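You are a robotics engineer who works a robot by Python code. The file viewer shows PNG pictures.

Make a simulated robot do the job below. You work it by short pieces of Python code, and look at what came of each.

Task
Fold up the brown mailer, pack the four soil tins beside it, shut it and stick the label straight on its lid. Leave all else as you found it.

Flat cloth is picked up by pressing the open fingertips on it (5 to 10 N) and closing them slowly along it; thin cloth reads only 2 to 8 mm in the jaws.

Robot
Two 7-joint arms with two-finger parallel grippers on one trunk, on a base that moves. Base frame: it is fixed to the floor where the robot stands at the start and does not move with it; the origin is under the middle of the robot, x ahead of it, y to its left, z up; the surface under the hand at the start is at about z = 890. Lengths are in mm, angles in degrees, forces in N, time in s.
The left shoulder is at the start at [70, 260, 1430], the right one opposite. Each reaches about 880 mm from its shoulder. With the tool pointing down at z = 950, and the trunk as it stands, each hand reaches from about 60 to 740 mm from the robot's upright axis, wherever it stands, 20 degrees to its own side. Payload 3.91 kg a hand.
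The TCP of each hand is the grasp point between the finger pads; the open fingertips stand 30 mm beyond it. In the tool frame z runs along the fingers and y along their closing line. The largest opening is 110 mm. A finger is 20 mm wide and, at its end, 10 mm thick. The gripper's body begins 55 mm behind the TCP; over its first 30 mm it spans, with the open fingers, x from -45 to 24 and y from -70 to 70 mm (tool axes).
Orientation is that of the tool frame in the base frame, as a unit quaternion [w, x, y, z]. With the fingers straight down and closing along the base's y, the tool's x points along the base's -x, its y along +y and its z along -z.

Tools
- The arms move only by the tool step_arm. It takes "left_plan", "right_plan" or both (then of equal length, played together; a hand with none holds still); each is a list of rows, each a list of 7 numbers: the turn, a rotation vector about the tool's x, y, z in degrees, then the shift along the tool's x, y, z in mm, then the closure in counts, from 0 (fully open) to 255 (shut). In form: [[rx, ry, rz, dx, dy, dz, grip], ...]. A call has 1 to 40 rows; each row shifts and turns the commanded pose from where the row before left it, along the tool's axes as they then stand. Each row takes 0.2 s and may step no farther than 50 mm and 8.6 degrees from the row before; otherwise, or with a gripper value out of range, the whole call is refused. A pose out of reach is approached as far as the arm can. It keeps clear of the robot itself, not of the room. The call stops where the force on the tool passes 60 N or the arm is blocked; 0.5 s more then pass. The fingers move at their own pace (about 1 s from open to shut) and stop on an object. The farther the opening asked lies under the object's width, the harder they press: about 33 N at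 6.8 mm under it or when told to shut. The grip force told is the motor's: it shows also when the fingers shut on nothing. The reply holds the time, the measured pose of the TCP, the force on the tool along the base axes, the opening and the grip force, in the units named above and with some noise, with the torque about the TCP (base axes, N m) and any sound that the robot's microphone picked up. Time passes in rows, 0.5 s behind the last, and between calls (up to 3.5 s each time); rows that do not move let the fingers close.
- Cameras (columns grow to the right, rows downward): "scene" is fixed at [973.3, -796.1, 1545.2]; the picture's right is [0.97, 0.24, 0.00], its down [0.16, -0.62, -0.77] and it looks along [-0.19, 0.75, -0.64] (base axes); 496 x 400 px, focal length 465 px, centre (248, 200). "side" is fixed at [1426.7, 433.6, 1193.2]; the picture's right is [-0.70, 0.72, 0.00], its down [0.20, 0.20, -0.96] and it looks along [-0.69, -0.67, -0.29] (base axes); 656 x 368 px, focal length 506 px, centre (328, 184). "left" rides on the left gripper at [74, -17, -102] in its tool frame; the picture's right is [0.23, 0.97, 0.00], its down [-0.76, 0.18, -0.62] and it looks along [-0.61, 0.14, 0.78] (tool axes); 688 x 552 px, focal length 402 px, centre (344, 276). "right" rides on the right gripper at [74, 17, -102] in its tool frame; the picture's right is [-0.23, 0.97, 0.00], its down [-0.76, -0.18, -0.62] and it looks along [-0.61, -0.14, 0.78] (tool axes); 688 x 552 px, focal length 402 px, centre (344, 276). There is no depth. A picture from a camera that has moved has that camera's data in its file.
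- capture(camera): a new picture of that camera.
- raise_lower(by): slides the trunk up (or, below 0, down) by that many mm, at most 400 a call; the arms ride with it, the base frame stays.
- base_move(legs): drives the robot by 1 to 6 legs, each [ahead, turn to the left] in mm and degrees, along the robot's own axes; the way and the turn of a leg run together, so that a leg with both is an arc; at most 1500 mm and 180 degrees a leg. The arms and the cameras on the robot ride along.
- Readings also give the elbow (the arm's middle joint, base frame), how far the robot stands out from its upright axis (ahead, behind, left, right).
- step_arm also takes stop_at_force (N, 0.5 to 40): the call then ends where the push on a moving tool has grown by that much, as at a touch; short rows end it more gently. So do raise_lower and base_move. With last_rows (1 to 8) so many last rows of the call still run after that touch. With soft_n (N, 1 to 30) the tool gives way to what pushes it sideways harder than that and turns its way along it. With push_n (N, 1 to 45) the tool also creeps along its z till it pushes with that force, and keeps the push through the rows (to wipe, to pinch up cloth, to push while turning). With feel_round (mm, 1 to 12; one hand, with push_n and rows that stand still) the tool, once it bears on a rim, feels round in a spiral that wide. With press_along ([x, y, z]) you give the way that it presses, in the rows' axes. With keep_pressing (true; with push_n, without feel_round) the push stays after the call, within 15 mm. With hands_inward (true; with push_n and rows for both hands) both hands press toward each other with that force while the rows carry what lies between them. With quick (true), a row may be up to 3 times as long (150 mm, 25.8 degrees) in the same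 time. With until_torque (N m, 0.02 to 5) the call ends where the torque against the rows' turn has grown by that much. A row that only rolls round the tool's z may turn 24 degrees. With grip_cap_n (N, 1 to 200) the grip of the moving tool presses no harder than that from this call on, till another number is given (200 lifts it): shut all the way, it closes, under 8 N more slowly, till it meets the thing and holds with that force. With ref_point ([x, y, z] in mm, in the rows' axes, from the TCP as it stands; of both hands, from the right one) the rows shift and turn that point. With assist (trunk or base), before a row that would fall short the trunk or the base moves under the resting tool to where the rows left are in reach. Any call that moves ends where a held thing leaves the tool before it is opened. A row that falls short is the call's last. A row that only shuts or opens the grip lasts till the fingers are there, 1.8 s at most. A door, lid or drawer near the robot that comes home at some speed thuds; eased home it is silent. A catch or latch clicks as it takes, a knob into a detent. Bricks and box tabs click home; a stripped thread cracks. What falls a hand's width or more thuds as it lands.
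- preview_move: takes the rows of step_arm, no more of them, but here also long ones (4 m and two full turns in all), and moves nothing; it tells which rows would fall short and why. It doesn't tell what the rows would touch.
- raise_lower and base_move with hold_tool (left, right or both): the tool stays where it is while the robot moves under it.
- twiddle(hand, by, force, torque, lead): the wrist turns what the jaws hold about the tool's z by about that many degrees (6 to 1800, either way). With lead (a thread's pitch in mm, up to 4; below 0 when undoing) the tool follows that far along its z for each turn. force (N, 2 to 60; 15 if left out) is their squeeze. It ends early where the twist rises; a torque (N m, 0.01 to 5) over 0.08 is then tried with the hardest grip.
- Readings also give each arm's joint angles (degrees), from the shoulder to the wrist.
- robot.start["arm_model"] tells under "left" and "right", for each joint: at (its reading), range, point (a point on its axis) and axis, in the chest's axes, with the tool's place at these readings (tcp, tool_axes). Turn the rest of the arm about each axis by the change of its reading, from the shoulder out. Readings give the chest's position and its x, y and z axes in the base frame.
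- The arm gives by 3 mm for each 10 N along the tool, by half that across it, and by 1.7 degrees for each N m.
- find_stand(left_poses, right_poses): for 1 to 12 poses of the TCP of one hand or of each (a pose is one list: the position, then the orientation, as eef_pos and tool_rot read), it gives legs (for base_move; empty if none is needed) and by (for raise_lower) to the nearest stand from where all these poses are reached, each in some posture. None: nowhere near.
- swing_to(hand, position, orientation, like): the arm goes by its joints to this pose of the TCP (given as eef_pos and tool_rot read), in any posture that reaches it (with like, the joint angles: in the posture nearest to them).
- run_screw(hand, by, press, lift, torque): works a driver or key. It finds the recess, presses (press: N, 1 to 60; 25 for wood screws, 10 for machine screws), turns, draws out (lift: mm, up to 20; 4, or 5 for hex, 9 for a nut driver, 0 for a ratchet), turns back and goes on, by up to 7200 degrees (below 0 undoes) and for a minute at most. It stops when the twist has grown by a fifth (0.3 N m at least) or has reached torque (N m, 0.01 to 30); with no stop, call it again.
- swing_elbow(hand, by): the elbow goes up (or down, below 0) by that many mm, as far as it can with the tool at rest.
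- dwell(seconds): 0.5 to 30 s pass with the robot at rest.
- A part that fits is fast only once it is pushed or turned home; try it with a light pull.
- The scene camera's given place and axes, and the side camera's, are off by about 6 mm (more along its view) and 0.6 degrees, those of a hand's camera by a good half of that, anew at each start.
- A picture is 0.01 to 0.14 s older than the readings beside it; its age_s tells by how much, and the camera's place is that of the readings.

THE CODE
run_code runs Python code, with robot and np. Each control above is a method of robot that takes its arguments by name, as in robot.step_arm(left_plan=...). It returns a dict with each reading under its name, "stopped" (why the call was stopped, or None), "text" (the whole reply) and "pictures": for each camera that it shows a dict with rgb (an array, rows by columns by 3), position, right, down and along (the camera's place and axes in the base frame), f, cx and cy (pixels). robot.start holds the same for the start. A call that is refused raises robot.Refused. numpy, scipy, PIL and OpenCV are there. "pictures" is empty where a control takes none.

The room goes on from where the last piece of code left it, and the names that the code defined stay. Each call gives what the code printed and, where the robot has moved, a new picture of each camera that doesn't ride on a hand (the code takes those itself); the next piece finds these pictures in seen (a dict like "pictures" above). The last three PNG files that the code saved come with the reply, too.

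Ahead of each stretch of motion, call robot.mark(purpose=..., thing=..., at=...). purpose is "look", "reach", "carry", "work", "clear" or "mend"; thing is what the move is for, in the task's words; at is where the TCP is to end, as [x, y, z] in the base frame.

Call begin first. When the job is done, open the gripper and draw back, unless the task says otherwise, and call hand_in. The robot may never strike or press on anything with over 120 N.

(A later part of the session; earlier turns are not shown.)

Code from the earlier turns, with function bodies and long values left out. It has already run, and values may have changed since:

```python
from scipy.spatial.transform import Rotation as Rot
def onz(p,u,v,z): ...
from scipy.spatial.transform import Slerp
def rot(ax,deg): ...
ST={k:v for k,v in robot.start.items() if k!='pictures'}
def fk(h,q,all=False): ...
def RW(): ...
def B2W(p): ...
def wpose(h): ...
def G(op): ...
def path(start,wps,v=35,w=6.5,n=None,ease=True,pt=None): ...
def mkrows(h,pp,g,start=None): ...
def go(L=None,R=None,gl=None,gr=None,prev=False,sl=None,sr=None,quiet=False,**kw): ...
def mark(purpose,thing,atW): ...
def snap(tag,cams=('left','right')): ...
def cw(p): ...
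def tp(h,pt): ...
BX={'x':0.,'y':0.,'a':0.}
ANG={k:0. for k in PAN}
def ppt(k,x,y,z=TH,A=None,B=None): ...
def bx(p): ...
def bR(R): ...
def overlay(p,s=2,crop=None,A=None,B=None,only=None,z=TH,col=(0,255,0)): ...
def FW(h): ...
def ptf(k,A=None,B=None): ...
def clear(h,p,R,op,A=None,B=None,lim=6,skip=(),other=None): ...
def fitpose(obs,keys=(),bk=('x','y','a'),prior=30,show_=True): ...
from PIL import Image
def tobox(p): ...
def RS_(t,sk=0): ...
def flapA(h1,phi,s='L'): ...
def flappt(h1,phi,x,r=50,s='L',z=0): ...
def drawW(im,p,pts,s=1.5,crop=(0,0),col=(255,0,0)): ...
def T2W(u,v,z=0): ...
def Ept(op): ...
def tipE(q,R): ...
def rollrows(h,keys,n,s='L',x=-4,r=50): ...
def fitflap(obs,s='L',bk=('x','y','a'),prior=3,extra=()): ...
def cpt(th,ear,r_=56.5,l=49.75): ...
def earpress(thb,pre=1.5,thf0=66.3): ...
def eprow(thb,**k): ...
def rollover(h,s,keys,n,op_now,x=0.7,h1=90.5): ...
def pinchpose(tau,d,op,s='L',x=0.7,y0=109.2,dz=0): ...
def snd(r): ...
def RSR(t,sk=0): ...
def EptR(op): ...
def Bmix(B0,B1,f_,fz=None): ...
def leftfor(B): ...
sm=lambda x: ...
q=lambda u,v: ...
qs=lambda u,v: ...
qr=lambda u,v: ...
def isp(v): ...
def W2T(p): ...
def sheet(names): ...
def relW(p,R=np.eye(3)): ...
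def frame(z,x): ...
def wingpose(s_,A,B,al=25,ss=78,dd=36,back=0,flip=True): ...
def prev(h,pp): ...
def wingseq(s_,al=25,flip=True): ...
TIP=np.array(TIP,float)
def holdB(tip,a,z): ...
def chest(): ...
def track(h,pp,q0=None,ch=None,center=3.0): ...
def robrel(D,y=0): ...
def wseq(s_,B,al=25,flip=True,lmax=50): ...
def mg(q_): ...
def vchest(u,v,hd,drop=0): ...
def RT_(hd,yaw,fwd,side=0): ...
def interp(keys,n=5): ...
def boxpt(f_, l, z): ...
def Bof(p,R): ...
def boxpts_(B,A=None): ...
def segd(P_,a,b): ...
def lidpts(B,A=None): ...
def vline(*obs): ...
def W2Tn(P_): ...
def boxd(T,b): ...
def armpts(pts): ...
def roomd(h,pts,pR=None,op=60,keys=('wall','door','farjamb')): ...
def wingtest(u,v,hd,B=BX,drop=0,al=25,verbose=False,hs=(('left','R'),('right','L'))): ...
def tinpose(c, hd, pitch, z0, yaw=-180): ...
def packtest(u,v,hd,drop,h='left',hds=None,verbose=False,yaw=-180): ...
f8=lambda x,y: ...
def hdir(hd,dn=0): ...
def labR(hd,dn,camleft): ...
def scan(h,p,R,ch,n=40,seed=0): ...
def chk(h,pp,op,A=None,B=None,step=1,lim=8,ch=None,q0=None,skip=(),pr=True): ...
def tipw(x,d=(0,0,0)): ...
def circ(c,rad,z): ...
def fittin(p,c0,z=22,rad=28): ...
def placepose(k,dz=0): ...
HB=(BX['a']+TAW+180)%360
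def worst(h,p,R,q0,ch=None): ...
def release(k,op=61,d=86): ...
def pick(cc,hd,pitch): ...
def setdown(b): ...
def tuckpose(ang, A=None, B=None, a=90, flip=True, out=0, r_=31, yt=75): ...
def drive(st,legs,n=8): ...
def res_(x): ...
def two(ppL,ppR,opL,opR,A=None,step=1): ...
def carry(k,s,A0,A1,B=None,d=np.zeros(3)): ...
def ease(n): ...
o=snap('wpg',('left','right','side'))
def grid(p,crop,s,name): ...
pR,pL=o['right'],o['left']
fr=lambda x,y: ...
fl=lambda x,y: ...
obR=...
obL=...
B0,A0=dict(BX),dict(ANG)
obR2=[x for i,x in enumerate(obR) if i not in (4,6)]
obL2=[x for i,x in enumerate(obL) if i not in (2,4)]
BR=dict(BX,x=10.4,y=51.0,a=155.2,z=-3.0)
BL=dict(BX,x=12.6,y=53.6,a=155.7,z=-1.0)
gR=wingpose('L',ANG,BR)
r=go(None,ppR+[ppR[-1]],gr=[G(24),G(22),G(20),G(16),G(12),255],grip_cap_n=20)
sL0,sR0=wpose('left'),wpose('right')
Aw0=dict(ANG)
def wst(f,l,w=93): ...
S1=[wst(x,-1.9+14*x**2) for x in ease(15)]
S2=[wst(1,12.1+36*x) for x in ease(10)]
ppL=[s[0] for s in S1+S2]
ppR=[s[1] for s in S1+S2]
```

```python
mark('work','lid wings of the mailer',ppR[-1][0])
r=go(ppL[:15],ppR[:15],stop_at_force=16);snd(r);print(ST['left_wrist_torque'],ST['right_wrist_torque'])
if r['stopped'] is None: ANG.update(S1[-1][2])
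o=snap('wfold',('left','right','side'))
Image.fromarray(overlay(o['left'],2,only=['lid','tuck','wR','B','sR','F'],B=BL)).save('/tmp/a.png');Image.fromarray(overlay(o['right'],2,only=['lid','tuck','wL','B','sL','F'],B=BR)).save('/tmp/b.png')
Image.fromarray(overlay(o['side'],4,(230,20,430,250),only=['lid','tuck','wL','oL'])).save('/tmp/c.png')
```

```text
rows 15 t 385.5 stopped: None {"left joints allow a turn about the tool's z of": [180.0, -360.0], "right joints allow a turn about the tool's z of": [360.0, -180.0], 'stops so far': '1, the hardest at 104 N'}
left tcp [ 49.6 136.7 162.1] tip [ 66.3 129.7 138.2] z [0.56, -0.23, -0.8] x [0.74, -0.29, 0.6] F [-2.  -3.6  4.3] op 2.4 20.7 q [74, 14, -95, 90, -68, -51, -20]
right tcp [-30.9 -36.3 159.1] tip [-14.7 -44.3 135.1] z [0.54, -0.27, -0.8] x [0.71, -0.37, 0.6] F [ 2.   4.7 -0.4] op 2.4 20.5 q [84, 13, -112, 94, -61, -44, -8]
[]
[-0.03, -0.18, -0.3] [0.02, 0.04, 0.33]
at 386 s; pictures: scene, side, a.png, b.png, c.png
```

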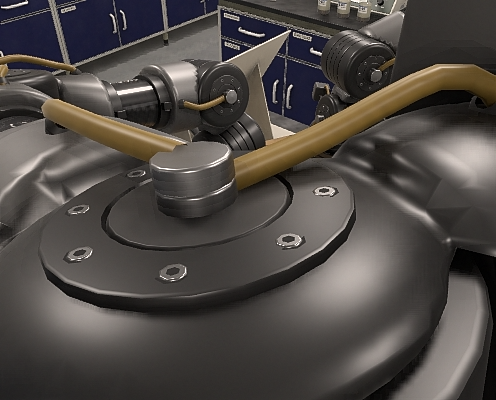

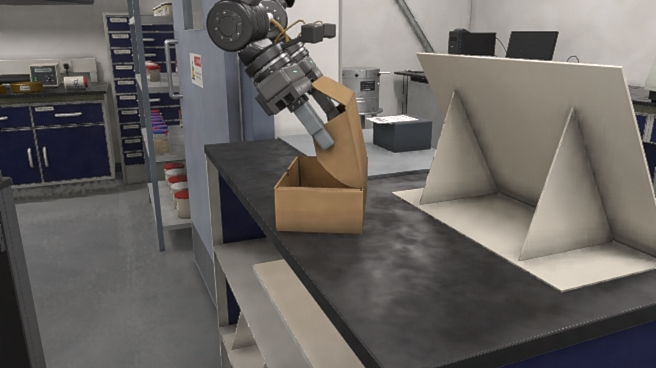

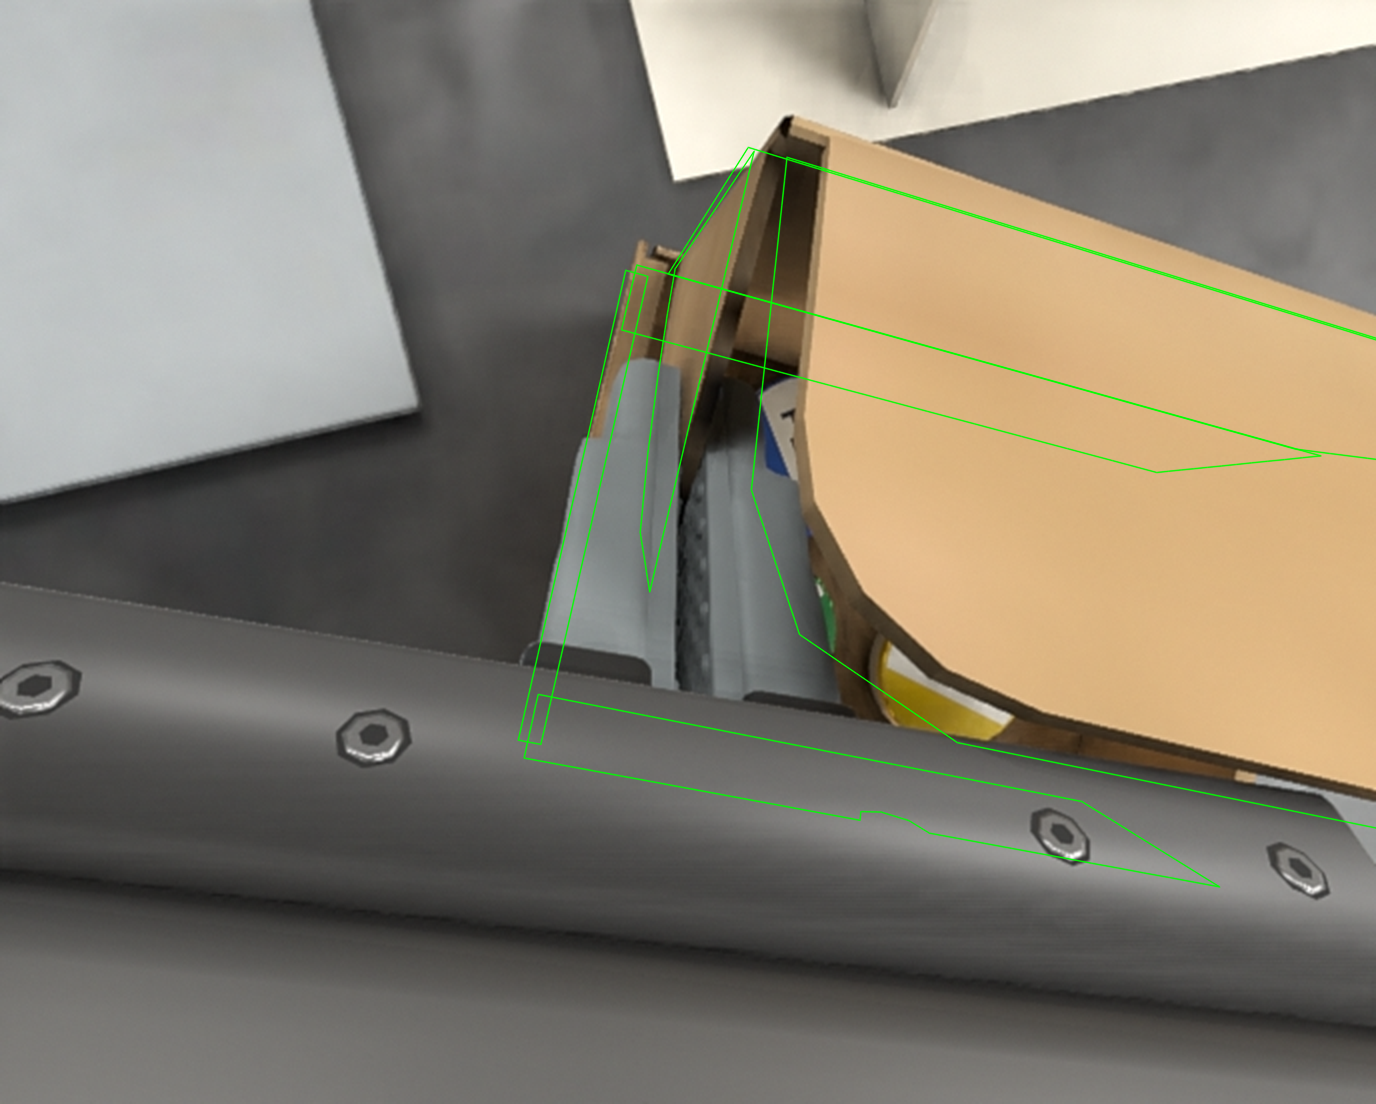

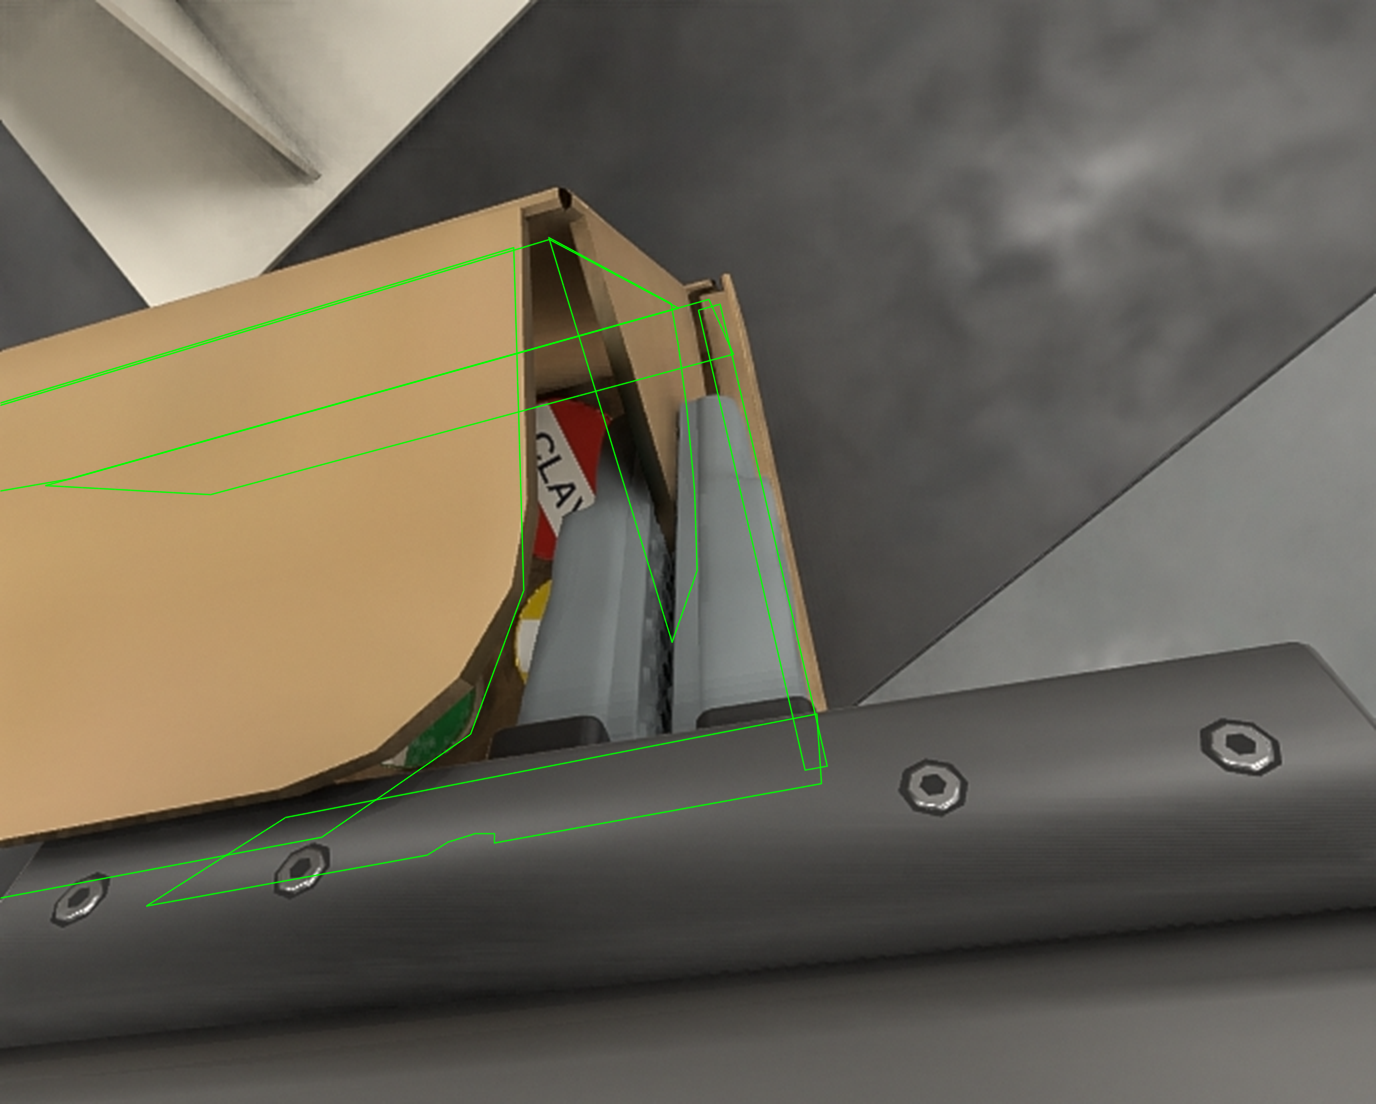

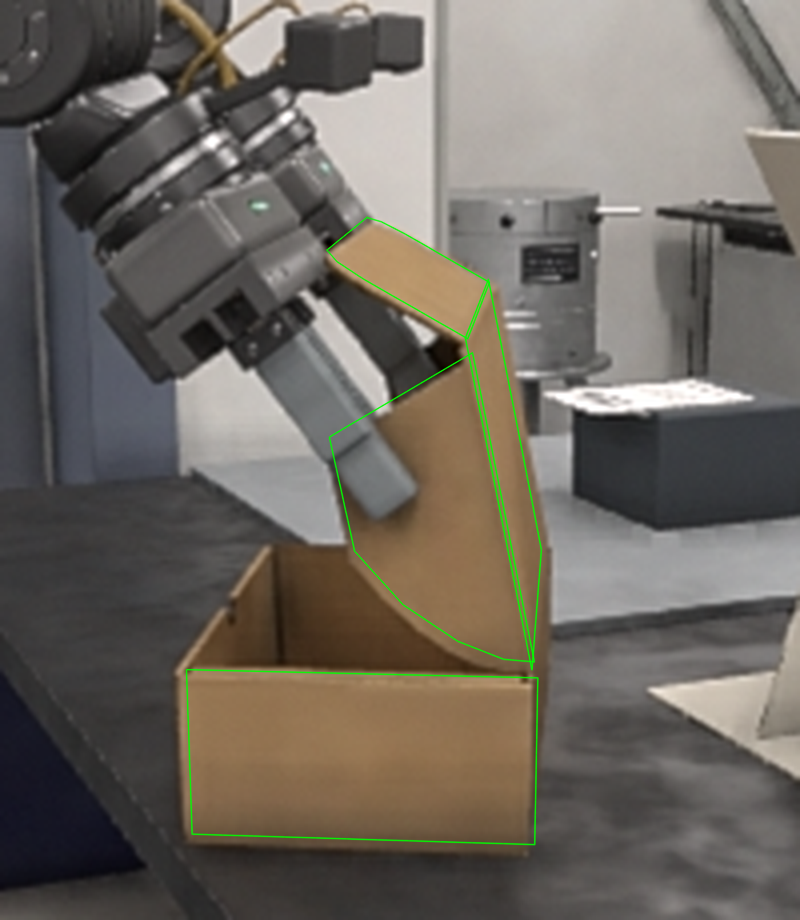

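```python
pR,pL=o['right'],o['left']
obL=[(pL,'oR',(-67.5,-175.5,0),np.array([640,241])/2),(pL,'lid',(-264,-96.5,1.35),np.array([788,125])/2),(pL,'B',(-134.5,-105,1.35),np.array([655,250])/2)]
obR=[(pR,'oL',(-67.5,175.5,0),np.array([728,274])/2),(pR,'lid',(-264,96.5,1.35),np.array([565,197])/2),(pR,'B',(-134.5,105,1.35),np.array([716,283])/2)]
B0,A0=dict(BX),dict(ANG)
BX['z']=-3;fitpose(obL+obR,('lid',),('x','y','a'));B2=dict(BX);l2=ANG['lid']
BX.update(B0);ANG.update(A0);fitpose(obL+obR,('lid',),('x','y','a','z'))
BX.update(B2);ANG['lid']=l2
sL1,sR1=wpose('left'),wpose('right');At0=dict(ANG)
S2=[dict(At0,lid=l2+(48-l2)*x) for x in ease(10)]
ppL=[carry('lid',sL1,At0,a_) for a_ in S2];ppR=[carry('lid',sR1,At0,a_) for a_ in S2]
go(ppL,ppR,prev=True)
for h,pp in (('left',ppL),('right',ppR)): print(h,tobox(tipw(pp[-1])[0]).round(1),clear(h,*pp[-1],12,S2[-1],lim=20,skip=('wL','wR')))
```

```text
pose {'x': 13.3, 'y': 48.6, 'a': 154.7, 'lid': 12.4}
res [2.1 1.1 1.5 1.3 1.9 1.7]
pose {'x': 16.0, 'y': 47.6, 'a': 154.6, 'z': -11.7, 'lid': 11.8}
res [2.2 0.5 1.4 1.  0.3 1.2]
PREVIEW 10 every row is in reach
left [ 18.8 -95.9  94.1] [('f+', 'tuck', 13.4), ('f-', 'oR', 18.1), ('f-', 'sR', 16.9), ('f-', 'iR', 18.4), ('body', 'tuck', 1.0)]
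right [16.2 96.1 92.2] [('f+', 'oL', 16.4), ('f+', 'sL', 15.1), ('f+', 'iL', 16.6), ('f-', 'tuck', 15.0), ('f-', 'sL', 19.5), ('f-', 'iL', 19.9), ('body', 'tuck', 2.6)]
at 386 s; pictures: scene, side
```

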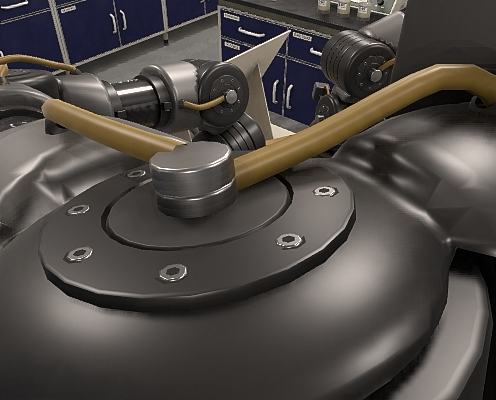

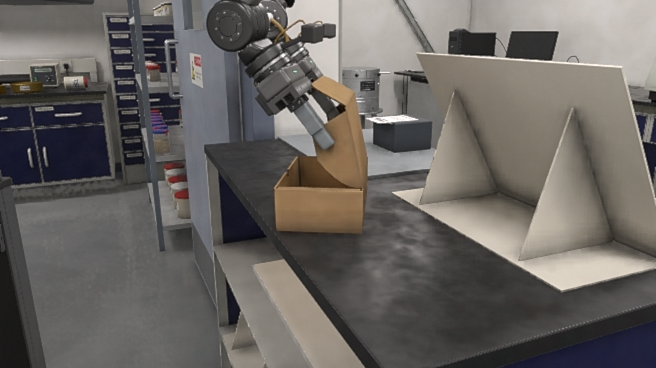

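```python
r=go(ppL,ppR,stop_at_force=14);snd(r);print(ST['left_wrist_torque'],ST['right_wrist_torque'])
if r['stopped'] is None: ANG.update(S2[-1])
o=snap('wtip',('left','right','side'))
Image.fromarray(overlay(o['left'],2,only=['lid','tuck','wR','B','sR','F'])).save('/tmp/a.png');Image.fromarray(overlay(o['right'],2,only=['lid','tuck','wL','B','sL','F'])).save('/tmp/b.png')
Image.fromarray(overlay(o['side'],4,(200,40,400,250),only=['lid','tuck','wL','oL'])).save('/tmp/c.png')
```

```text
rows 10 t 389.0 stopped: None {"left joints allow a turn about the tool's z of": [210.0, -210.0], "right joints allow a turn about the tool's z of": [210.0, -200.0], 'stops so far': '1, the hardest at 104 N'}
left tcp [ 10.4 155.5 104.3] tip [ 36.7 144.   95.5] z [0.88, -0.38, -0.29] x [0.28, -0.08, 0.96] F [-2.2 -5.   4.8] op 3.0 20.0 q [74, 1, -140, 92, -30, -90, -8]
right tcp [-67.1 -19.2 101.6] tip [-41.4 -31.7  92.6] z [0.86, -0.42, -0.3] x [0.26, -0.15, 0.95] F [1.6 4.3 1.1] op 2.4 20.3 q [71, 3, -133, 91, -53, -92, 8]
[]
[0.05, 0.16, -0.42] [0.23, -0.04, 0.24]
at 389 s; pictures: scene, side, a.png, b.png, c.png
```

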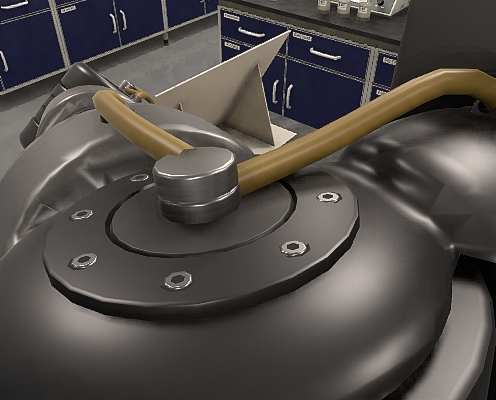

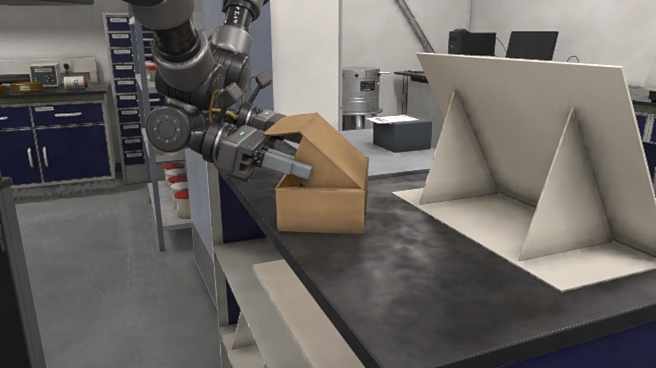

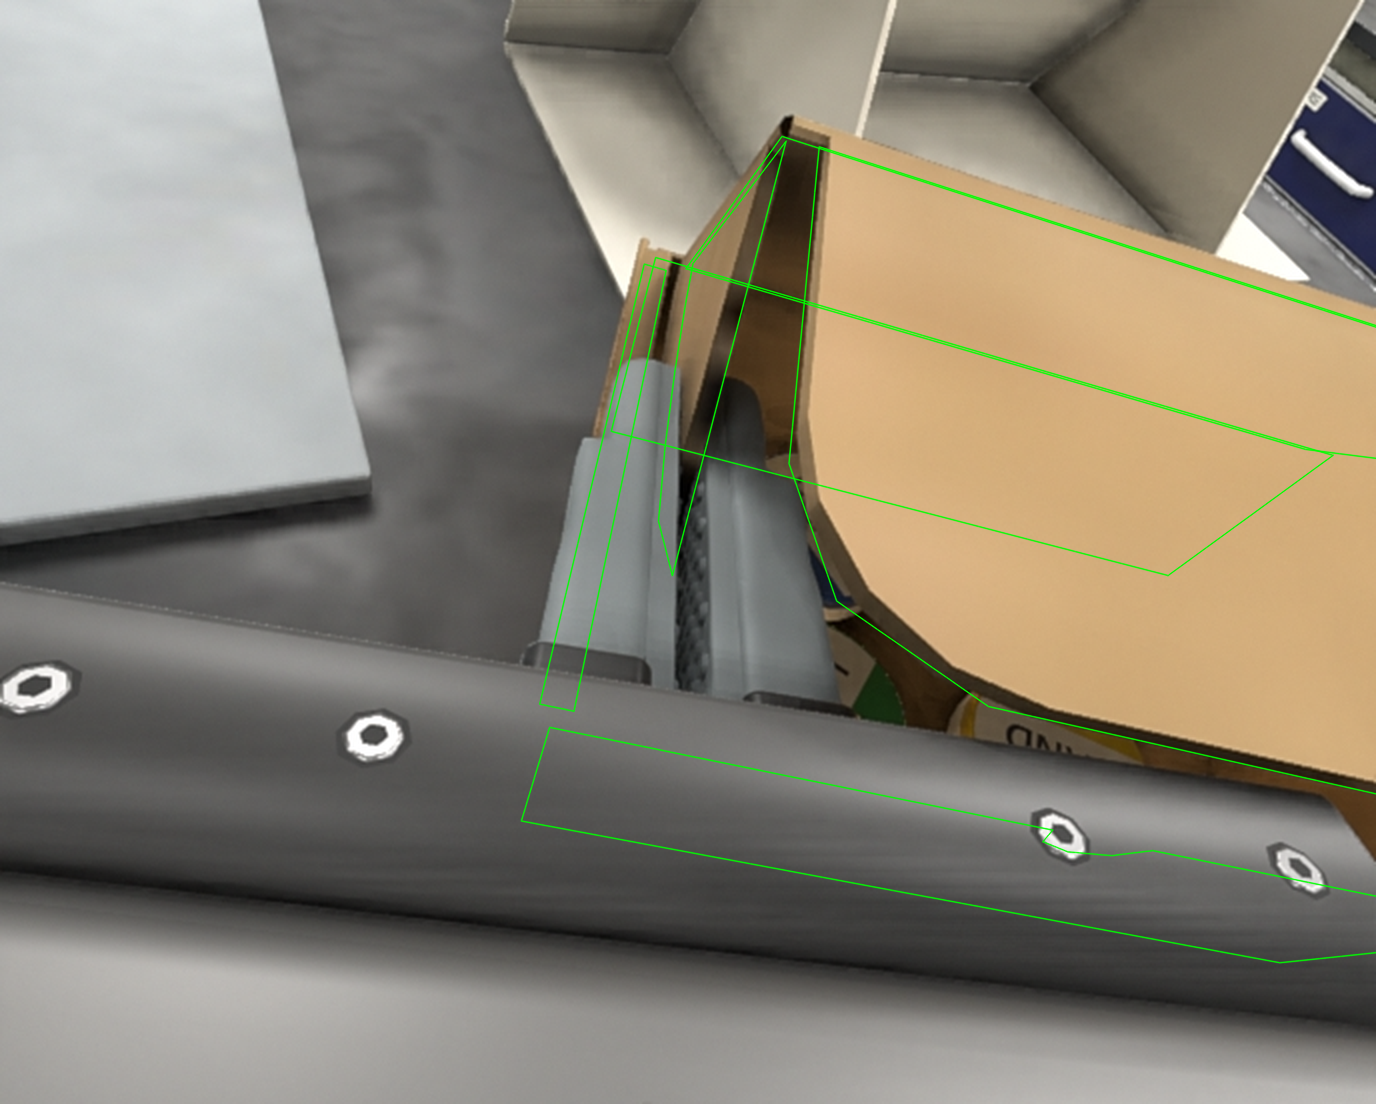

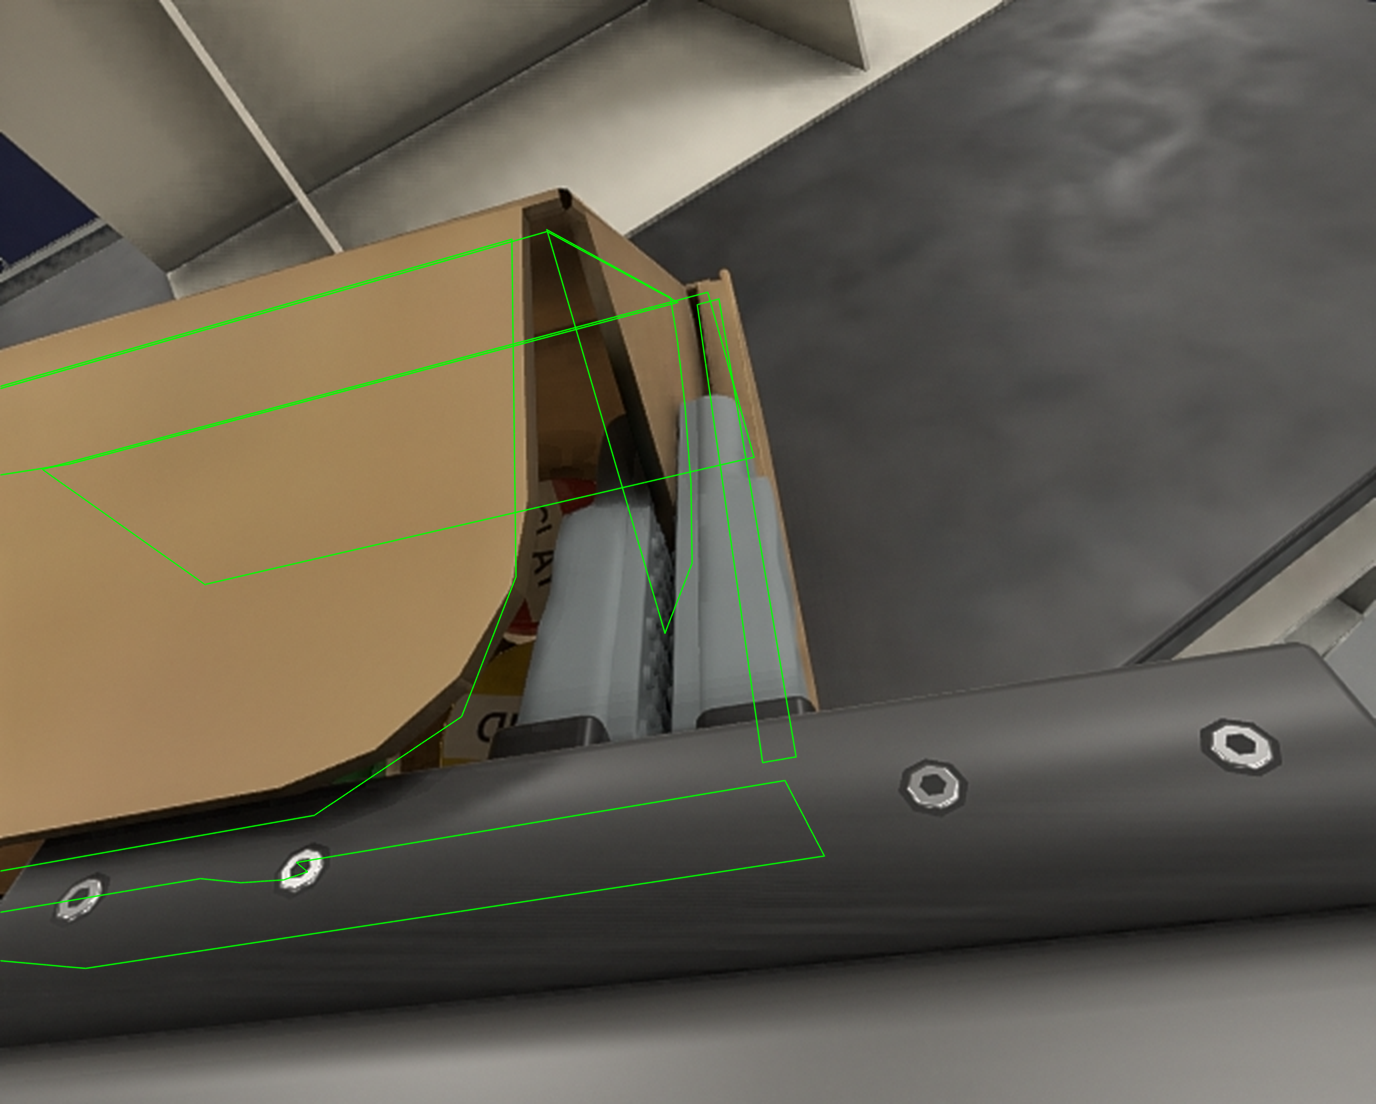

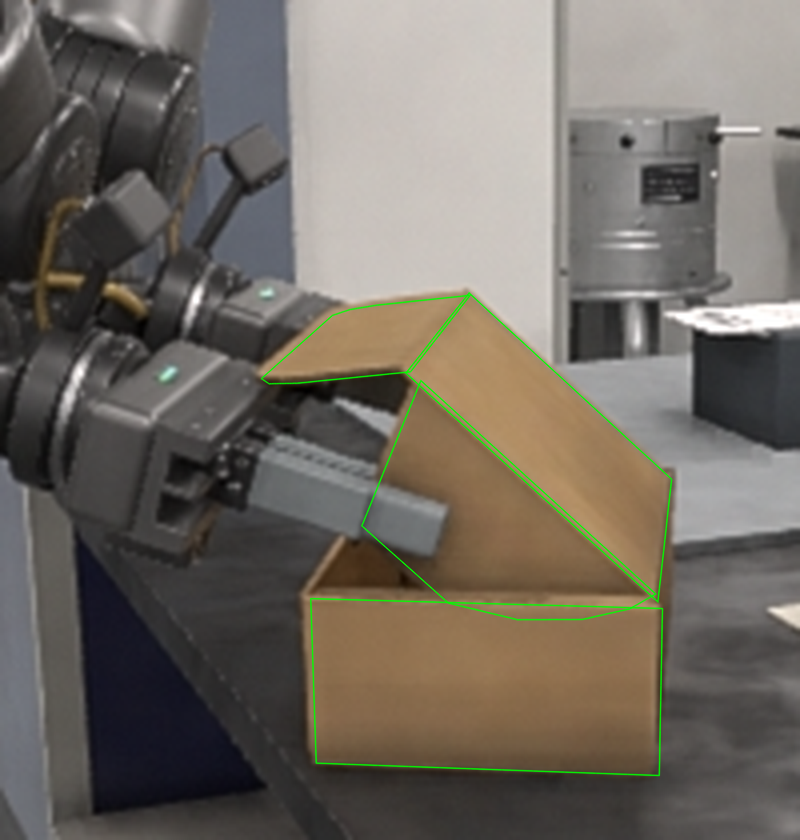

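```python
pR,pL=o['right'],o['left'];pS=o['side']
obL=[(pL,'oR',(-67.5,-175.5,0),np.array([640,240])/2),(pL,'lid',(-264,-96.5,1.35),np.array([788,125])/2)]
obR=[(pR,'oL',(-67.5,175.5,0),np.array([728,271])/2),(pR,'lid',(-264,96.5,1.35),np.array([565,197])/2)]
fs=lambda x,y:np.array([200+x/4,40+y/4])
obS=[(pS,'oL',(67.5,175.5,0),fs(303,596)),(pS,'oL',(-67.5,175.5,0),fs(662,603)),(pS,'lid',(-264,96.5,1.35),fs(408,371)),(pS,'lid',(-264,-96.5,1.35),fs(468,292))]
fitpose(obL+obR+obS,('lid',),('x','y','a','z'))
def strad(lid,th,sA=100,rB=40,Y=32,B=None,back=0,side=0):
    A_=dict(ANG,lid=lid,tuck=th);a=ppt('lid',-134.5-sA,Y,0,A_,B);b=ppt('tuck',-264-rB,Y,0,A_,B)
    w=np.linalg.norm(b-a);y=(b-a)/w;x=ptf('bot',A_,B)[0][:,1];z=np.cross(x,y)
    R=np.column_stack([x,y,z]);assert z[2]<0
    R=R@rot([0,1,0],side)
    return ((a+b)/2-R@(TIP+[0,0,back]),R),w,A_
for l,th in [(48,48),(50,65),(53,85),(57,100),(60,109),(68,108)]:
    s_,w,A_=strad(l,th);z=bR(np.eye(3)).T@s_[1][:,2];print(l,th,tobox(tipw(s_)[0]).round(1),'w',round(w,1),'phi',round(np.degrees(np.arctan2(-z[0],-z[2])),1),'tucktip',tobox(ppt('tuck',-326,0,0,A_)).round(1),clear('right',*s_,w,A_,lim=10,skip=('lid','tuck')))
s0=wpose('right');pre,w0,_=strad(ANG['lid'],48,back=14)
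Rm=Slerp([0,1],Rot.from_matrix([s0[1],pre[1]]))
ppR=[s0]+path(s0,[(tipw(s0,-s0[1][:,2]*30+bR(np.eye(3))@[0,3,0])[0],s0[1]),(bx([72,145,140]),Rm(0.25).as_matrix()),(bx([55,105,192]),Rm(0.7).as_matrix()),tipw(pre)],pt=TIP,v=32,w=6.8)
n=len(ppR);ops=[14]*7+list(np.linspace(19,w0,n-9))+[w0]*2
t_=chk('right',ppR,ops);two([wpose('left')],ppR,3,60)
fold=interp([pre]+[strad(l,th)[0] for l,th in [(48,48),(50,65),(53,85),(57,100),(60,109),(68,108)]],2)
t2=track('right',fold,t_[-1][0]);print([(x[0].round(0).astype(int).tolist(),round(x[1],1)) for x in t2[1::2]])
prev('right',ppR);r=robot.preview_move(right_plan=mkrows('right',ppR[2::2]+fold,100));print(r['text'][:500])
```

```text
pose {'x': 13.3, 'y': 46.8, 'a': 155.0, 'z': -0.6, 'lid': 48.9}
res [2.7 1.8 1.3 1.9 2.  0.9 0.7 0.9]
48 48 [ 38.   32.  145.7] w 64.7 phi -14.5 tucktip [ 91.3   0.  151.6] []
50 65 [ 39.2  32.  136.2] w 60.3 phi -2.4 tucktip [ 89.3  -0.  128.3] []
53 85 [ 38.5  32.  125. ] w 53.5 phi 12.8 tucktip [ 79.4  -0.  102.8] []
57 100 [ 37.7  32.  114.7] w 47.4 phi 26.5 tucktip [67.6 -0.  83.9] []
60 109 [ 37.   32.  108.2] w 43.4 phi 35.6 tucktip [58.9  0.  74.1] []
68 108 [41.7 32.  93.5] w 43.9 phi 42.9 tucktip [59.5 -0.  56.7] [('f+', 'F', 5.0)]
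0 [871. 270.  93.] q [71, 3, -133, 91, -53, -92, 8] e 0.0 arm-box 35 arm-room 321 hand-room 457 [('f+', 'wL', 5.2), ('f-', 'wL', 5.5), ('body', 'tuck', 1.9)]
1 [888. 262.  98.] q [68, 6, -128, 94, -55, -97, 5] e 0.0 arm-box 53 arm-room 338 hand-room 466 [('f+', 'wL', 6.3), ('f-', 'wL', 4.5)]
2 [901. 259. 104.] q [66, 9, -122, 98, -56, -100, 1] e 0.0 arm-box 66 arm-room 349 hand-room 474 [('f-', 'wL', 2.5)]
3 [913. 262. 110.] q [63, 14, -114, 102, -53, -101, -7] e 0.0 arm-box 73 arm-room 354 hand-room 480 [('f-', 'tuck', 7.1)]
4 [924. 268. 117.] q [59, 18, -106, 106, -49, -102, -15] e 0.0 arm-box 80 arm-room 358 hand-room 488 [('f-', 'tuck', 5.5)]
5 [934. 277. 125.] q [55, 22, -97, 109, -45, -102, -24] e 0.0 arm-box 85 arm-room 360 hand-room 497 []
6 [941. 285. 132.] q [49, 25, -87, 112, -39, -102, -35] e 0.0 arm-box 90 arm-room 358 hand-room 503 []
7 [944. 289. 140.] q [43, 26, -77, 114, -32, -103, -46] e 0.0 arm-box 94 arm-room 351 hand-room 505 []
8 [943. 288. 147.] q [38, 24, -69, 114, -24, -106, -57] e 0.0 arm-box 97 arm-room 339 hand-room 501 []
9 [941. 287. 156.] q [35, 21, -61, 113, -17, -109, -67] e 0.0 arm-box 102 arm-room 325 hand-room 498 []
10 [938. 284. 165.] q [34, 17, -56, 112, -11, -112, -74] e 0.0 arm-box 110 arm-room 310 hand-room 494 []
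11 [933. 281. 173.] q [35, 15, -55, 110, 0, -115, -81] e 3.7 arm-box 117 arm-room 296 hand-room 490 []
12 [928. 276. 181.] q [30, 10, -43, 108, -9, -115, -79] e 17.5 arm-box 118 arm-room 285 hand-room 486 []
13 [922. 272. 187.] q [29, 7, -38, 106, -9, -115, -79] e 29.8 arm-box 118 arm-room 274 hand-room 483 []
14 [916. 267. 191.] q [29, 3, -33, 103, -9, -115, -79] e 40.1 arm-box 117 arm-room 262 hand-room 479 []
15 [910. 262. 192.] q [29, 0, -29, 100, -9, -115, -78] e 47.9 arm-box 115 arm-room 249 hand-room 475 []
16 [904. 256. 191.] q [29, -3, -26, 96, -9, -115, -76] e 52.8 arm-box 112 arm-room 234 hand-room 470 []
17 [897. 248. 188.] q [31, -6, -23, 91, -9, -115, -74] e 54.9 arm-box 109 arm-room 218 hand-room 463 []
18 [889. 239. 183.] q [32, -9, -20, 86, -9, -115, -71] e 54.1 arm-box 105 arm-room 199 hand-room 453 []
19 [881. 230. 177.] q [35, -12, -16, 80, -9, -115, -69] e 50.9 arm-box 102 arm-room 181 hand-room 442 []
20 [873. 221. 170.] q [37, -15, -13, 74, -9, -115, -66] e 45.6 arm-box 101 arm-room 161 hand-room 430 []
21 [866. 213. 164.] q [40, -17, -10, 67, -9, -115, -64] e 38.6 arm-box 101 arm-room 143 hand-room 420 []
22 [859. 206. 158.] q [44, -18, -7, 60, -9, -115, -62] e 30.7 arm-box 102 arm-room 127 hand-room 411 []
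hands [65, 66, 68, 72, 78, 85, 93, 98, 102, 108, 114, 116, 121, 127, 133, 137, 137, 130, 117, 103, 90, 77, 67]
[([44, -18, -6, 58, -9, -115, -62], 25.2), ([35, -14, -18, 76, 0, -115, -66], 5.6), ([30, -7, -32, 88, 10, -107, -65], 0.0), ([28, 1, -45, 95, 13, -96, -56], 0.0), ([30, 8, -58, 98, 16, -89, -46], 0.0), ([37, 14, -77, 98, 22, -84, -34], 0.0)]
right 23 right hand would fall short: row 12, 13, 14, 15, 16, 17, 18, 19, 20, 21 (row 12: joint 6 at its end (1 is at the shoulder); short by 5.0 mm and 3.0 degrees; another posture of the arm reaches the last pose; with assist the robot looks for a place from which the rows are in reach)
right hand would fall short: row 6, 7, 8, 9, 10, 11, 12, 13, 14, 15, 16 (row 6: joint 6 at its end (1 is at the shoulder); short by 17.0 mm and 10.0 degrees; another posture of the arm reaches the last pose; with assist the robot looks for a place from which the rows are in reach)
at 389 s; pictures: scene, side
```

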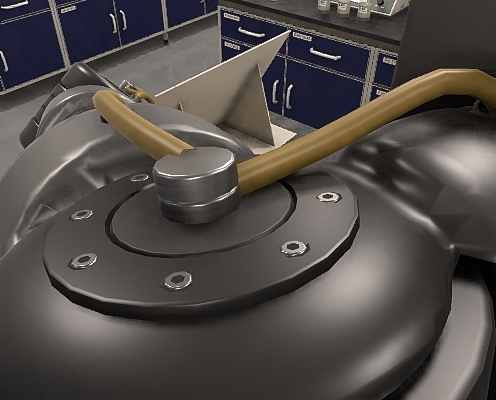

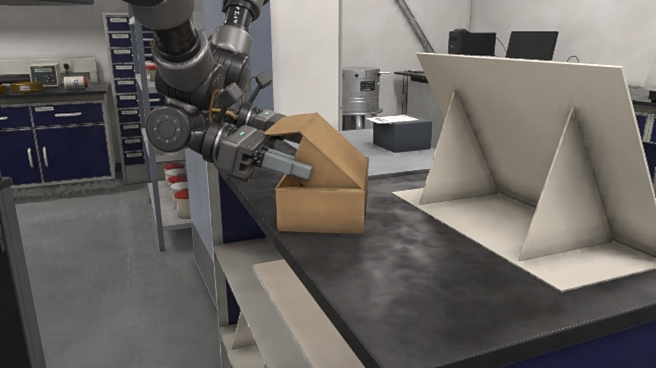

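```python
def mkpath(pre,w2,w3,w4):
    s0=wpose('right')
    return [s0]+path(s0,[(tipw(s0,-s0[1][:,2]*30+bR(np.eye(3))@[0,2,0])[0],s0[1]),w2,w3,w4,tipw(pre)],pt=TIP,v=32,w=7.0)
for side in (0,12,-12):
  pre,w0,_=strad(ANG['lid'],48,back=14,side=side)
  print('side',side,(bR(np.eye(3)).T@pre[1]).round(2).tolist())
  ppR=mkpath(pre,(bx([56,142,122]),RT_(HB,-183,55)),(bx([46,135,172]),RT_(HB,-203,24)),(bx([38,80,184]),RT_(HB,-240,0)))
  t_=track('right',ppR);fold=interp([pre]+[strad(l,th,side=side)[0] for l,th in [(48,48),(50,65),(53,85),(57,100),(60,109),(68,108)]],2)
  t2=track('right',fold,t_[-1][0]);print(len(ppR),[(x[0].round(0).astype(int).tolist(),round(x[1],1)) for x in t_[::4]+t2[1::2]])
  r=robot.preview_move(right_plan=mkrows('right',(ppR[1:]+fold[1::2])[:40],100));print(r['text'][:400])
```

```text
side 0 [[0.0, 0.97, 0.24], [1.0, -0.0, 0.0], [0.0, 0.24, -0.97]]
25 [([71, 3, -133, 91, -53, -92, 8], 0.0), ([70, 18, -119, 109, -55, -90, -5], 0.0), ([18, 11, -24, 115, -45, -92, -95], 0.0), ([24, -4, -16, 107, -10, -113, -124], 0.0), ([29, -9, -15, 94, -5, -115, -104], 30.9), ([35, -14, -13, 79, -5, -115, -82], 42.3), ([44, -18, -8, 60, -5, -115, -64], 30.5), ([44, -18, -8, 58, -5, -115, -64], 25.1), ([35, -14, -18, 76, 0, -115, -66], 5.6), ([30, -7, -32, 88, 10, -107, -65], 0.0), ([28, 1, -45, 95, 13, -96, -56], 0.0), ([30, 8, -58, 98, 16, -89, -46], 0.0), ([37, 14, -77, 98, 22, -84, -34], 0.0)]
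right hand would fall short: row 13, 14, 15, 16, 17, 18, 19, 20, 21, 22, 23, 24, 25, 26 (row 13: joint 6 at its end (1 is at the shoulder); short by 4.0 mm and 3.0 degrees; another posture of the arm reaches the last pose; with assist the robot looks for a place from which the rows are in reach)
side 12 [[-0.05, 0.97, 0.23], [0.98, -0.0, 0.21], [0.2, 0.24, -0.95]]
25 [([71, 3, -133, 91, -53, -92, 8], 0.0), ([70, 18, -119, 109, -55, -90, -5], 0.0), ([18, 10, -23, 115, -45, -92, -96], 0.0), ([24, -4, -16, 107, -9, -113, -124], 0.0), ([29, -9, -15, 94, -6, -115, -103], 31.6), ([37, -12, -18, 77, -6, -115, -78], 44.5), ([60, -23, -38, 23, 60, -115, -116], 16.1), ([60, -23, -39, 22, 62, -115, -118], 10.8), ([57, -23, -51, 25, 84, -115, -131], 16.4), ([40, -4, -56, 79, 36, -113, -72], 0.0), ([38, 2, -64, 88, 26, -104, -52], 0.0), ([41, 7, -74, 91, 21, -99, -37], 0.0), ([45, 9, -85, 91, 17, -96, -21], 0.0)]
right hand would fall short: row 13, 14, 15, 16, 17, 18, 19, 20, 21, 22, 23, 24, 25, 26, 27 (row 13: joint 6 at its end (1 is at the shoulder); short by 5.0 mm and 4.0 degrees; another posture of the arm reaches the last pose; with assist the robot looks for a place from which the rows are in reach)
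side -12 [[0.05, 0.97, 0.23], [0.98, -0.0, -0.21], [-0.2, 0.24, -0.95]]
26 [([71, 3, -133, 91, -53, -92, 8], 0.0), ([70, 18, -119, 108, -55, -90, -5], 0.0), ([19, 13, -27, 115, -46, -91, -92], 0.0), ([23, -4, -15, 108, -11, -112, -125], 0.0), ([29, -8, -15, 95, -7, -115, -105], 28.9), ([34, -15, -8, 83, -7, -115, -86], 41.2), ([38, -20, 1, 72, -7, -115, -72], 31.2), ([39, -20, 4, 67, -7, -115, -69], 22.2), ([32, -17, -8, 81, 6, -114, -77], 0.0), ([25, -12, -20, 92, 17, -103, -83], 0.0), ([18, -7, -26, 99, 17, -89, -81], 0.0), ([15, -1, -32, 102, 11, -79, -70], 0.0), ([18, 9, -46, 102, 13, -69, -57], 0.0)]
right hand would fall short: row 14, 15, 16, 17, 18, 19, 20, 21, 22, 23, 24, 25, 26, 27, 28 (row 14: joint 6 at its end (1 is at the shoulder); short by 12.0 mm and 8.0 degrees; another posture of the arm reaches the last pose; with assist the robot looks for a place from which the rows are in reach)
at 389 s; pictures: scene, side
```

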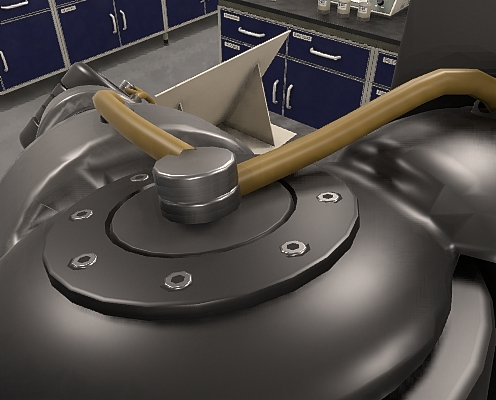

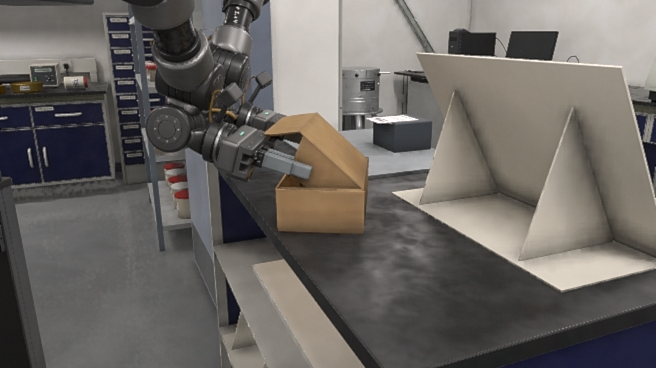

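```python
chN=chest()
def fkW(h,q_): p,R=fk(h,q_);return B2W(chN[0]+chN[1]@p),RW().T@chN[1]@R
def flipped(s): return (s[0],s[1]@rot([0,0,1],180))
for side in (0,-10,-20):
  for fl_ in (False,True):
    f_=(lambda s:flipped(s)) if fl_ else (lambda s:s)
    seq=[f_(strad(ANG['lid'],48,back=14,side=side)[0])]+[f_(strad(l,th,side=side)[0]) for l,th in [(48,48),(50,65),(53,85),(57,100),(60,109),(68,108)]]
    a=track('right',[seq[0]]*3,[100,25,-120,70,-60,20,-130 if fl_ else 50])[-1]
    t2=track('right',interp(seq,2),a[0])
    print(side,fl_,a[0].round(0).astype(int).tolist(),round(a[1],1),'->',t2[5][0].round(0).astype(int).tolist(),t2[-1][0].round(0).astype(int).tolist(),'e',round(max(x[1] for x in t2),1),'m',int(min(mg(x[0]).min() for x in t2)))
```

```text
0 False [91, -10, -127, 46, -70, 37, 60] 0.0 -> [86, 3, -109, 81, -68, -14, 79] [66, 7, -99, 92, -72, -67, 80] e 0.0 m 11
0 True [92, -10, -130, 48, -66, 39, -117] 0.0 -> [87, 3, -111, 81, -66, -13, -100] [69, 6, -104, 92, -71, -64, -95] e 0.0 m 11
-10 False [90, 0, -116, 56, -66, 31, 62] 0.0 -> [81, 12, -102, 86, -62, -17, 71] [57, 20, -91, 100, -37, -67, 38] e 0.0 m 18
-10 True [91, 0, -118, 57, -63, 32, -116] 0.0 -> [83, 12, -105, 86, -60, -16, -107] [69, 16, -106, 100, -40, -62, -123] e 0.0 m 21
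-20 False [86, 9, -108, 62, -61, 27, 62] 0.0 -> [75, 20, -95, 89, -56, -17, 62] [48, 27, -82, 102, -18, -56, 12] e 0.0 m 22
-20 True [88, 9, -111, 64, -58, 29, -116] 0.0 -> [78, 19, -100, 90, -52, -15, -116] [71, 23, -115, 103, -13, -53, -141] e 0.0 m 26
at 389 s; pictures: none, as the robot has not moved
```

```python
SD=-12;CO=9.5*np.sin(np.radians(12))
pre,w0,_=strad(ANG['lid'],48,back=14+CO,side=SD)
s0=wpose('right');BRm=bR(np.eye(3))
wa=(s0[0]-s0[1][:,2]*30+BRm@[0,2,0],s0[1])
qa=track('right',interp([s0,wa],3),center=0.0)[-1][0];qb=track('right',[pre]*3,[90,0,-116,56,-66,31,62])[-1][0];print(qa.round(0),qb.round(0))
for x in np.linspace(0,1,6):
    s_=fkW('right',qa+(qb-qa)*x);print(round(x,1),tobox(tipw(s_)[0]).round(0),(BRm.T@s_[1][:,2]).round(2),(BRm.T@s_[1][:,0]).round(2))
wps=[tipw(wa)]
for x,P_ in ((0.15,[58,128,112]),(0.35,[58,146,145]),(0.6,[46,125,184]),(0.82,[38,76,184])): wps.append((bx(P_),fkW('right',qa+(qb-qa)*x)[1]))
ppR=[s0]+path(s0,wps+[tipw(pre)],pt=TIP,v=30,w=7.0)
n=len(ppR);ops=[14]*(n-12)+list(np.linspace(19,w0,10))+[w0]*2
t_=chk('right',ppR,ops);two([wpose('left')],ppR,3,60)
fold=[strad(l,th,side=SD,back=CO)[0] for l,th in [(48,48),(50,65),(53,85),(57,100),(60,109),(68,108)]]
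r=robot.preview_move(right_plan=mkrows('right',(ppR[1:]+fold)[:40],100));print(r['text'][:400])
```

```text
[  67.    8. -125.   97.  -55.  -99.    2.] [  89.    2. -114.   57.  -65.   30.   62.]
0.0 [ 46.  96. 102.] [-0.9  0.  -0.3] [-0.3  0.   0.9]
0.2 [ 11. 107.  65.] [-0.8  0.1 -0.6] [-0.5  0.3  0.8]
0.4 [ -2. 113.  49.] [-0.6  0.2 -0.8] [-0.6  0.6  0.6]
0.6 [  3. 104.  57.] [-0.3  0.1 -0.9] [-0.5  0.8  0.3]
0.8 [18. 77. 92.] [-0.  0. -1.] [-0.3  1.   0. ]
1.0 [ 36.  35. 159.] [ 0.2 -0.2 -0.9] [ 0.1  1.  -0.2]
0 [871. 270.  93.] q [71, 3, -133, 91, -53, -92, 8] e 0.0 arm-box 35 arm-room 321 hand-room 457 [('f+', 'wL', 5.2), ('f-', 'wL', 5.5), ('body', 'tuck', 1.9)]
1 [887. 261.  98.] q [68, 6, -128, 94, -55, -97, 5] e 0.0 arm-box 52 arm-room 336 hand-room 465 [('f+', 'wL', 5.3), ('f-', 'wL', 5.6)]
2 [900. 258. 103.] q [67, 9, -123, 97, -56, -99, 2] e 0.0 arm-box 65 arm-room 348 hand-room 473 [('f-', 'wL', 2.7)]
3 [910. 263. 106.] q [65, 13, -118, 101, -54, -98, -3] e 0.0 arm-box 70 arm-room 353 hand-room 481 []
4 [918. 272. 108.] q [64, 17, -112, 105, -52, -96, -7] e 0.0 arm-box 73 arm-room 355 hand-room 490 []
5 [924. 281. 112.] q [61, 22, -104, 108, -49, -94, -15] e 0.0 arm-box 75 arm-room 354 hand-room 497 []
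6 [927. 286. 119.] q [54, 26, -91, 110, -45, -93, -27] e 0.0 arm-box 78 arm-room 349 hand-room 500 []
7 [930. 292. 128.] q [43, 27, -74, 112, -39, -93, -43] e 0.0 arm-box 83 arm-room 343 hand-room 503 []
8 [931. 295. 138.] q [33, 25, -57, 114, -33, -95, -60] e 0.0 arm-box 91 arm-room 335 hand-room 506 []
9 [932. 296. 148.] q [26, 19, -45, 114, -27, -99, -74] e 0.0 arm-box 100 arm-room 326 hand-room 508 []
10 [929. 295. 158.] q [24, 14, -38, 113, -20, -103, -84] e 0.0 arm-box 109 arm-room 313 hand-room 507 []
11 [925. 292. 169.] q [25, 10, -35, 112, -13, -108, -90] e 0.0 arm-box 121 arm-room 300 hand-room 505 []
12 [919. 289. 178.] q [27, 6, -33, 110, -6, -113, -94] e 0.0 arm-box 132 arm-room 286 hand-room 503 []
13 [913. 285. 184.] q [29, 4, -32, 107, 0, -115, -96] e 3.5 arm-box 138 arm-room 273 hand-room 500 []
14 [908. 280. 184.] q [28, 0, -25, 104, -5, -115, -92] e 13.3 arm-box 132 arm-room 262 hand-room 496 []
15 [901. 272. 184.] q [28, -3, -22, 100, -5, -115, -89] e 21.0 arm-box 128 arm-room 249 hand-room 489 []
16 [894. 262. 184.] q [29, -6, -19, 97, -5, -115, -87] e 27.4 arm-box 124 arm-room 235 hand-room 481 []
17 [887. 252. 184.] q [30, -9, -16, 93, -5, -115, -84] e 32.4 arm-box 121 arm-room 222 hand-room 474 []
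18 [881. 243. 184.] q [31, -12, -13, 90, -5, -115, -81] e 36.2 arm-box 118 arm-room 210 hand-room 464 []
19 [876. 235. 182.] q [33, -14, -10, 86, -5, -115, -78] e 38.3 arm-box 115 arm-room 197 hand-room 455 []
20 [871. 228. 177.] q [34, -16, -6, 82, -5, -115, -76] e 37.8 arm-box 110 arm-room 185 hand-room 446 []
21 [867. 221. 171.] q [36, -18, -3, 77, -5, -115, -74] e 35.5 arm-box 106 arm-room 173 hand-room 437 []
22 [864. 214. 165.] q [37, -19, 0, 73, -5, -115, -72] e 32.3 arm-box 102 arm-room 163 hand-room 431 []
23 [861. 209. 159.] q [39, -20, 3, 69, -5, -115, -70] e 28.8 arm-box 98 arm-room 154 hand-room 425 []
hands [65, 65, 67, 73, 83, 91, 95, 102, 112, 121, 131, 136, 142, 148, 151, 151, 143, 131, 120, 109, 99, 89, 80, 72]
right hand would fall short: row 13, 14, 15, 16, 17, 18, 19, 20, 21, 22, 23, 24, 25, 26 (row 13: joint 6 at its end (1 is at the shoulder); short by 5.0 mm and 3.0 degrees; another posture of the arm reaches the last pose; with assist the robot looks for a place from which the rows are in reach)
at 389 s; pictures: scene, side
```

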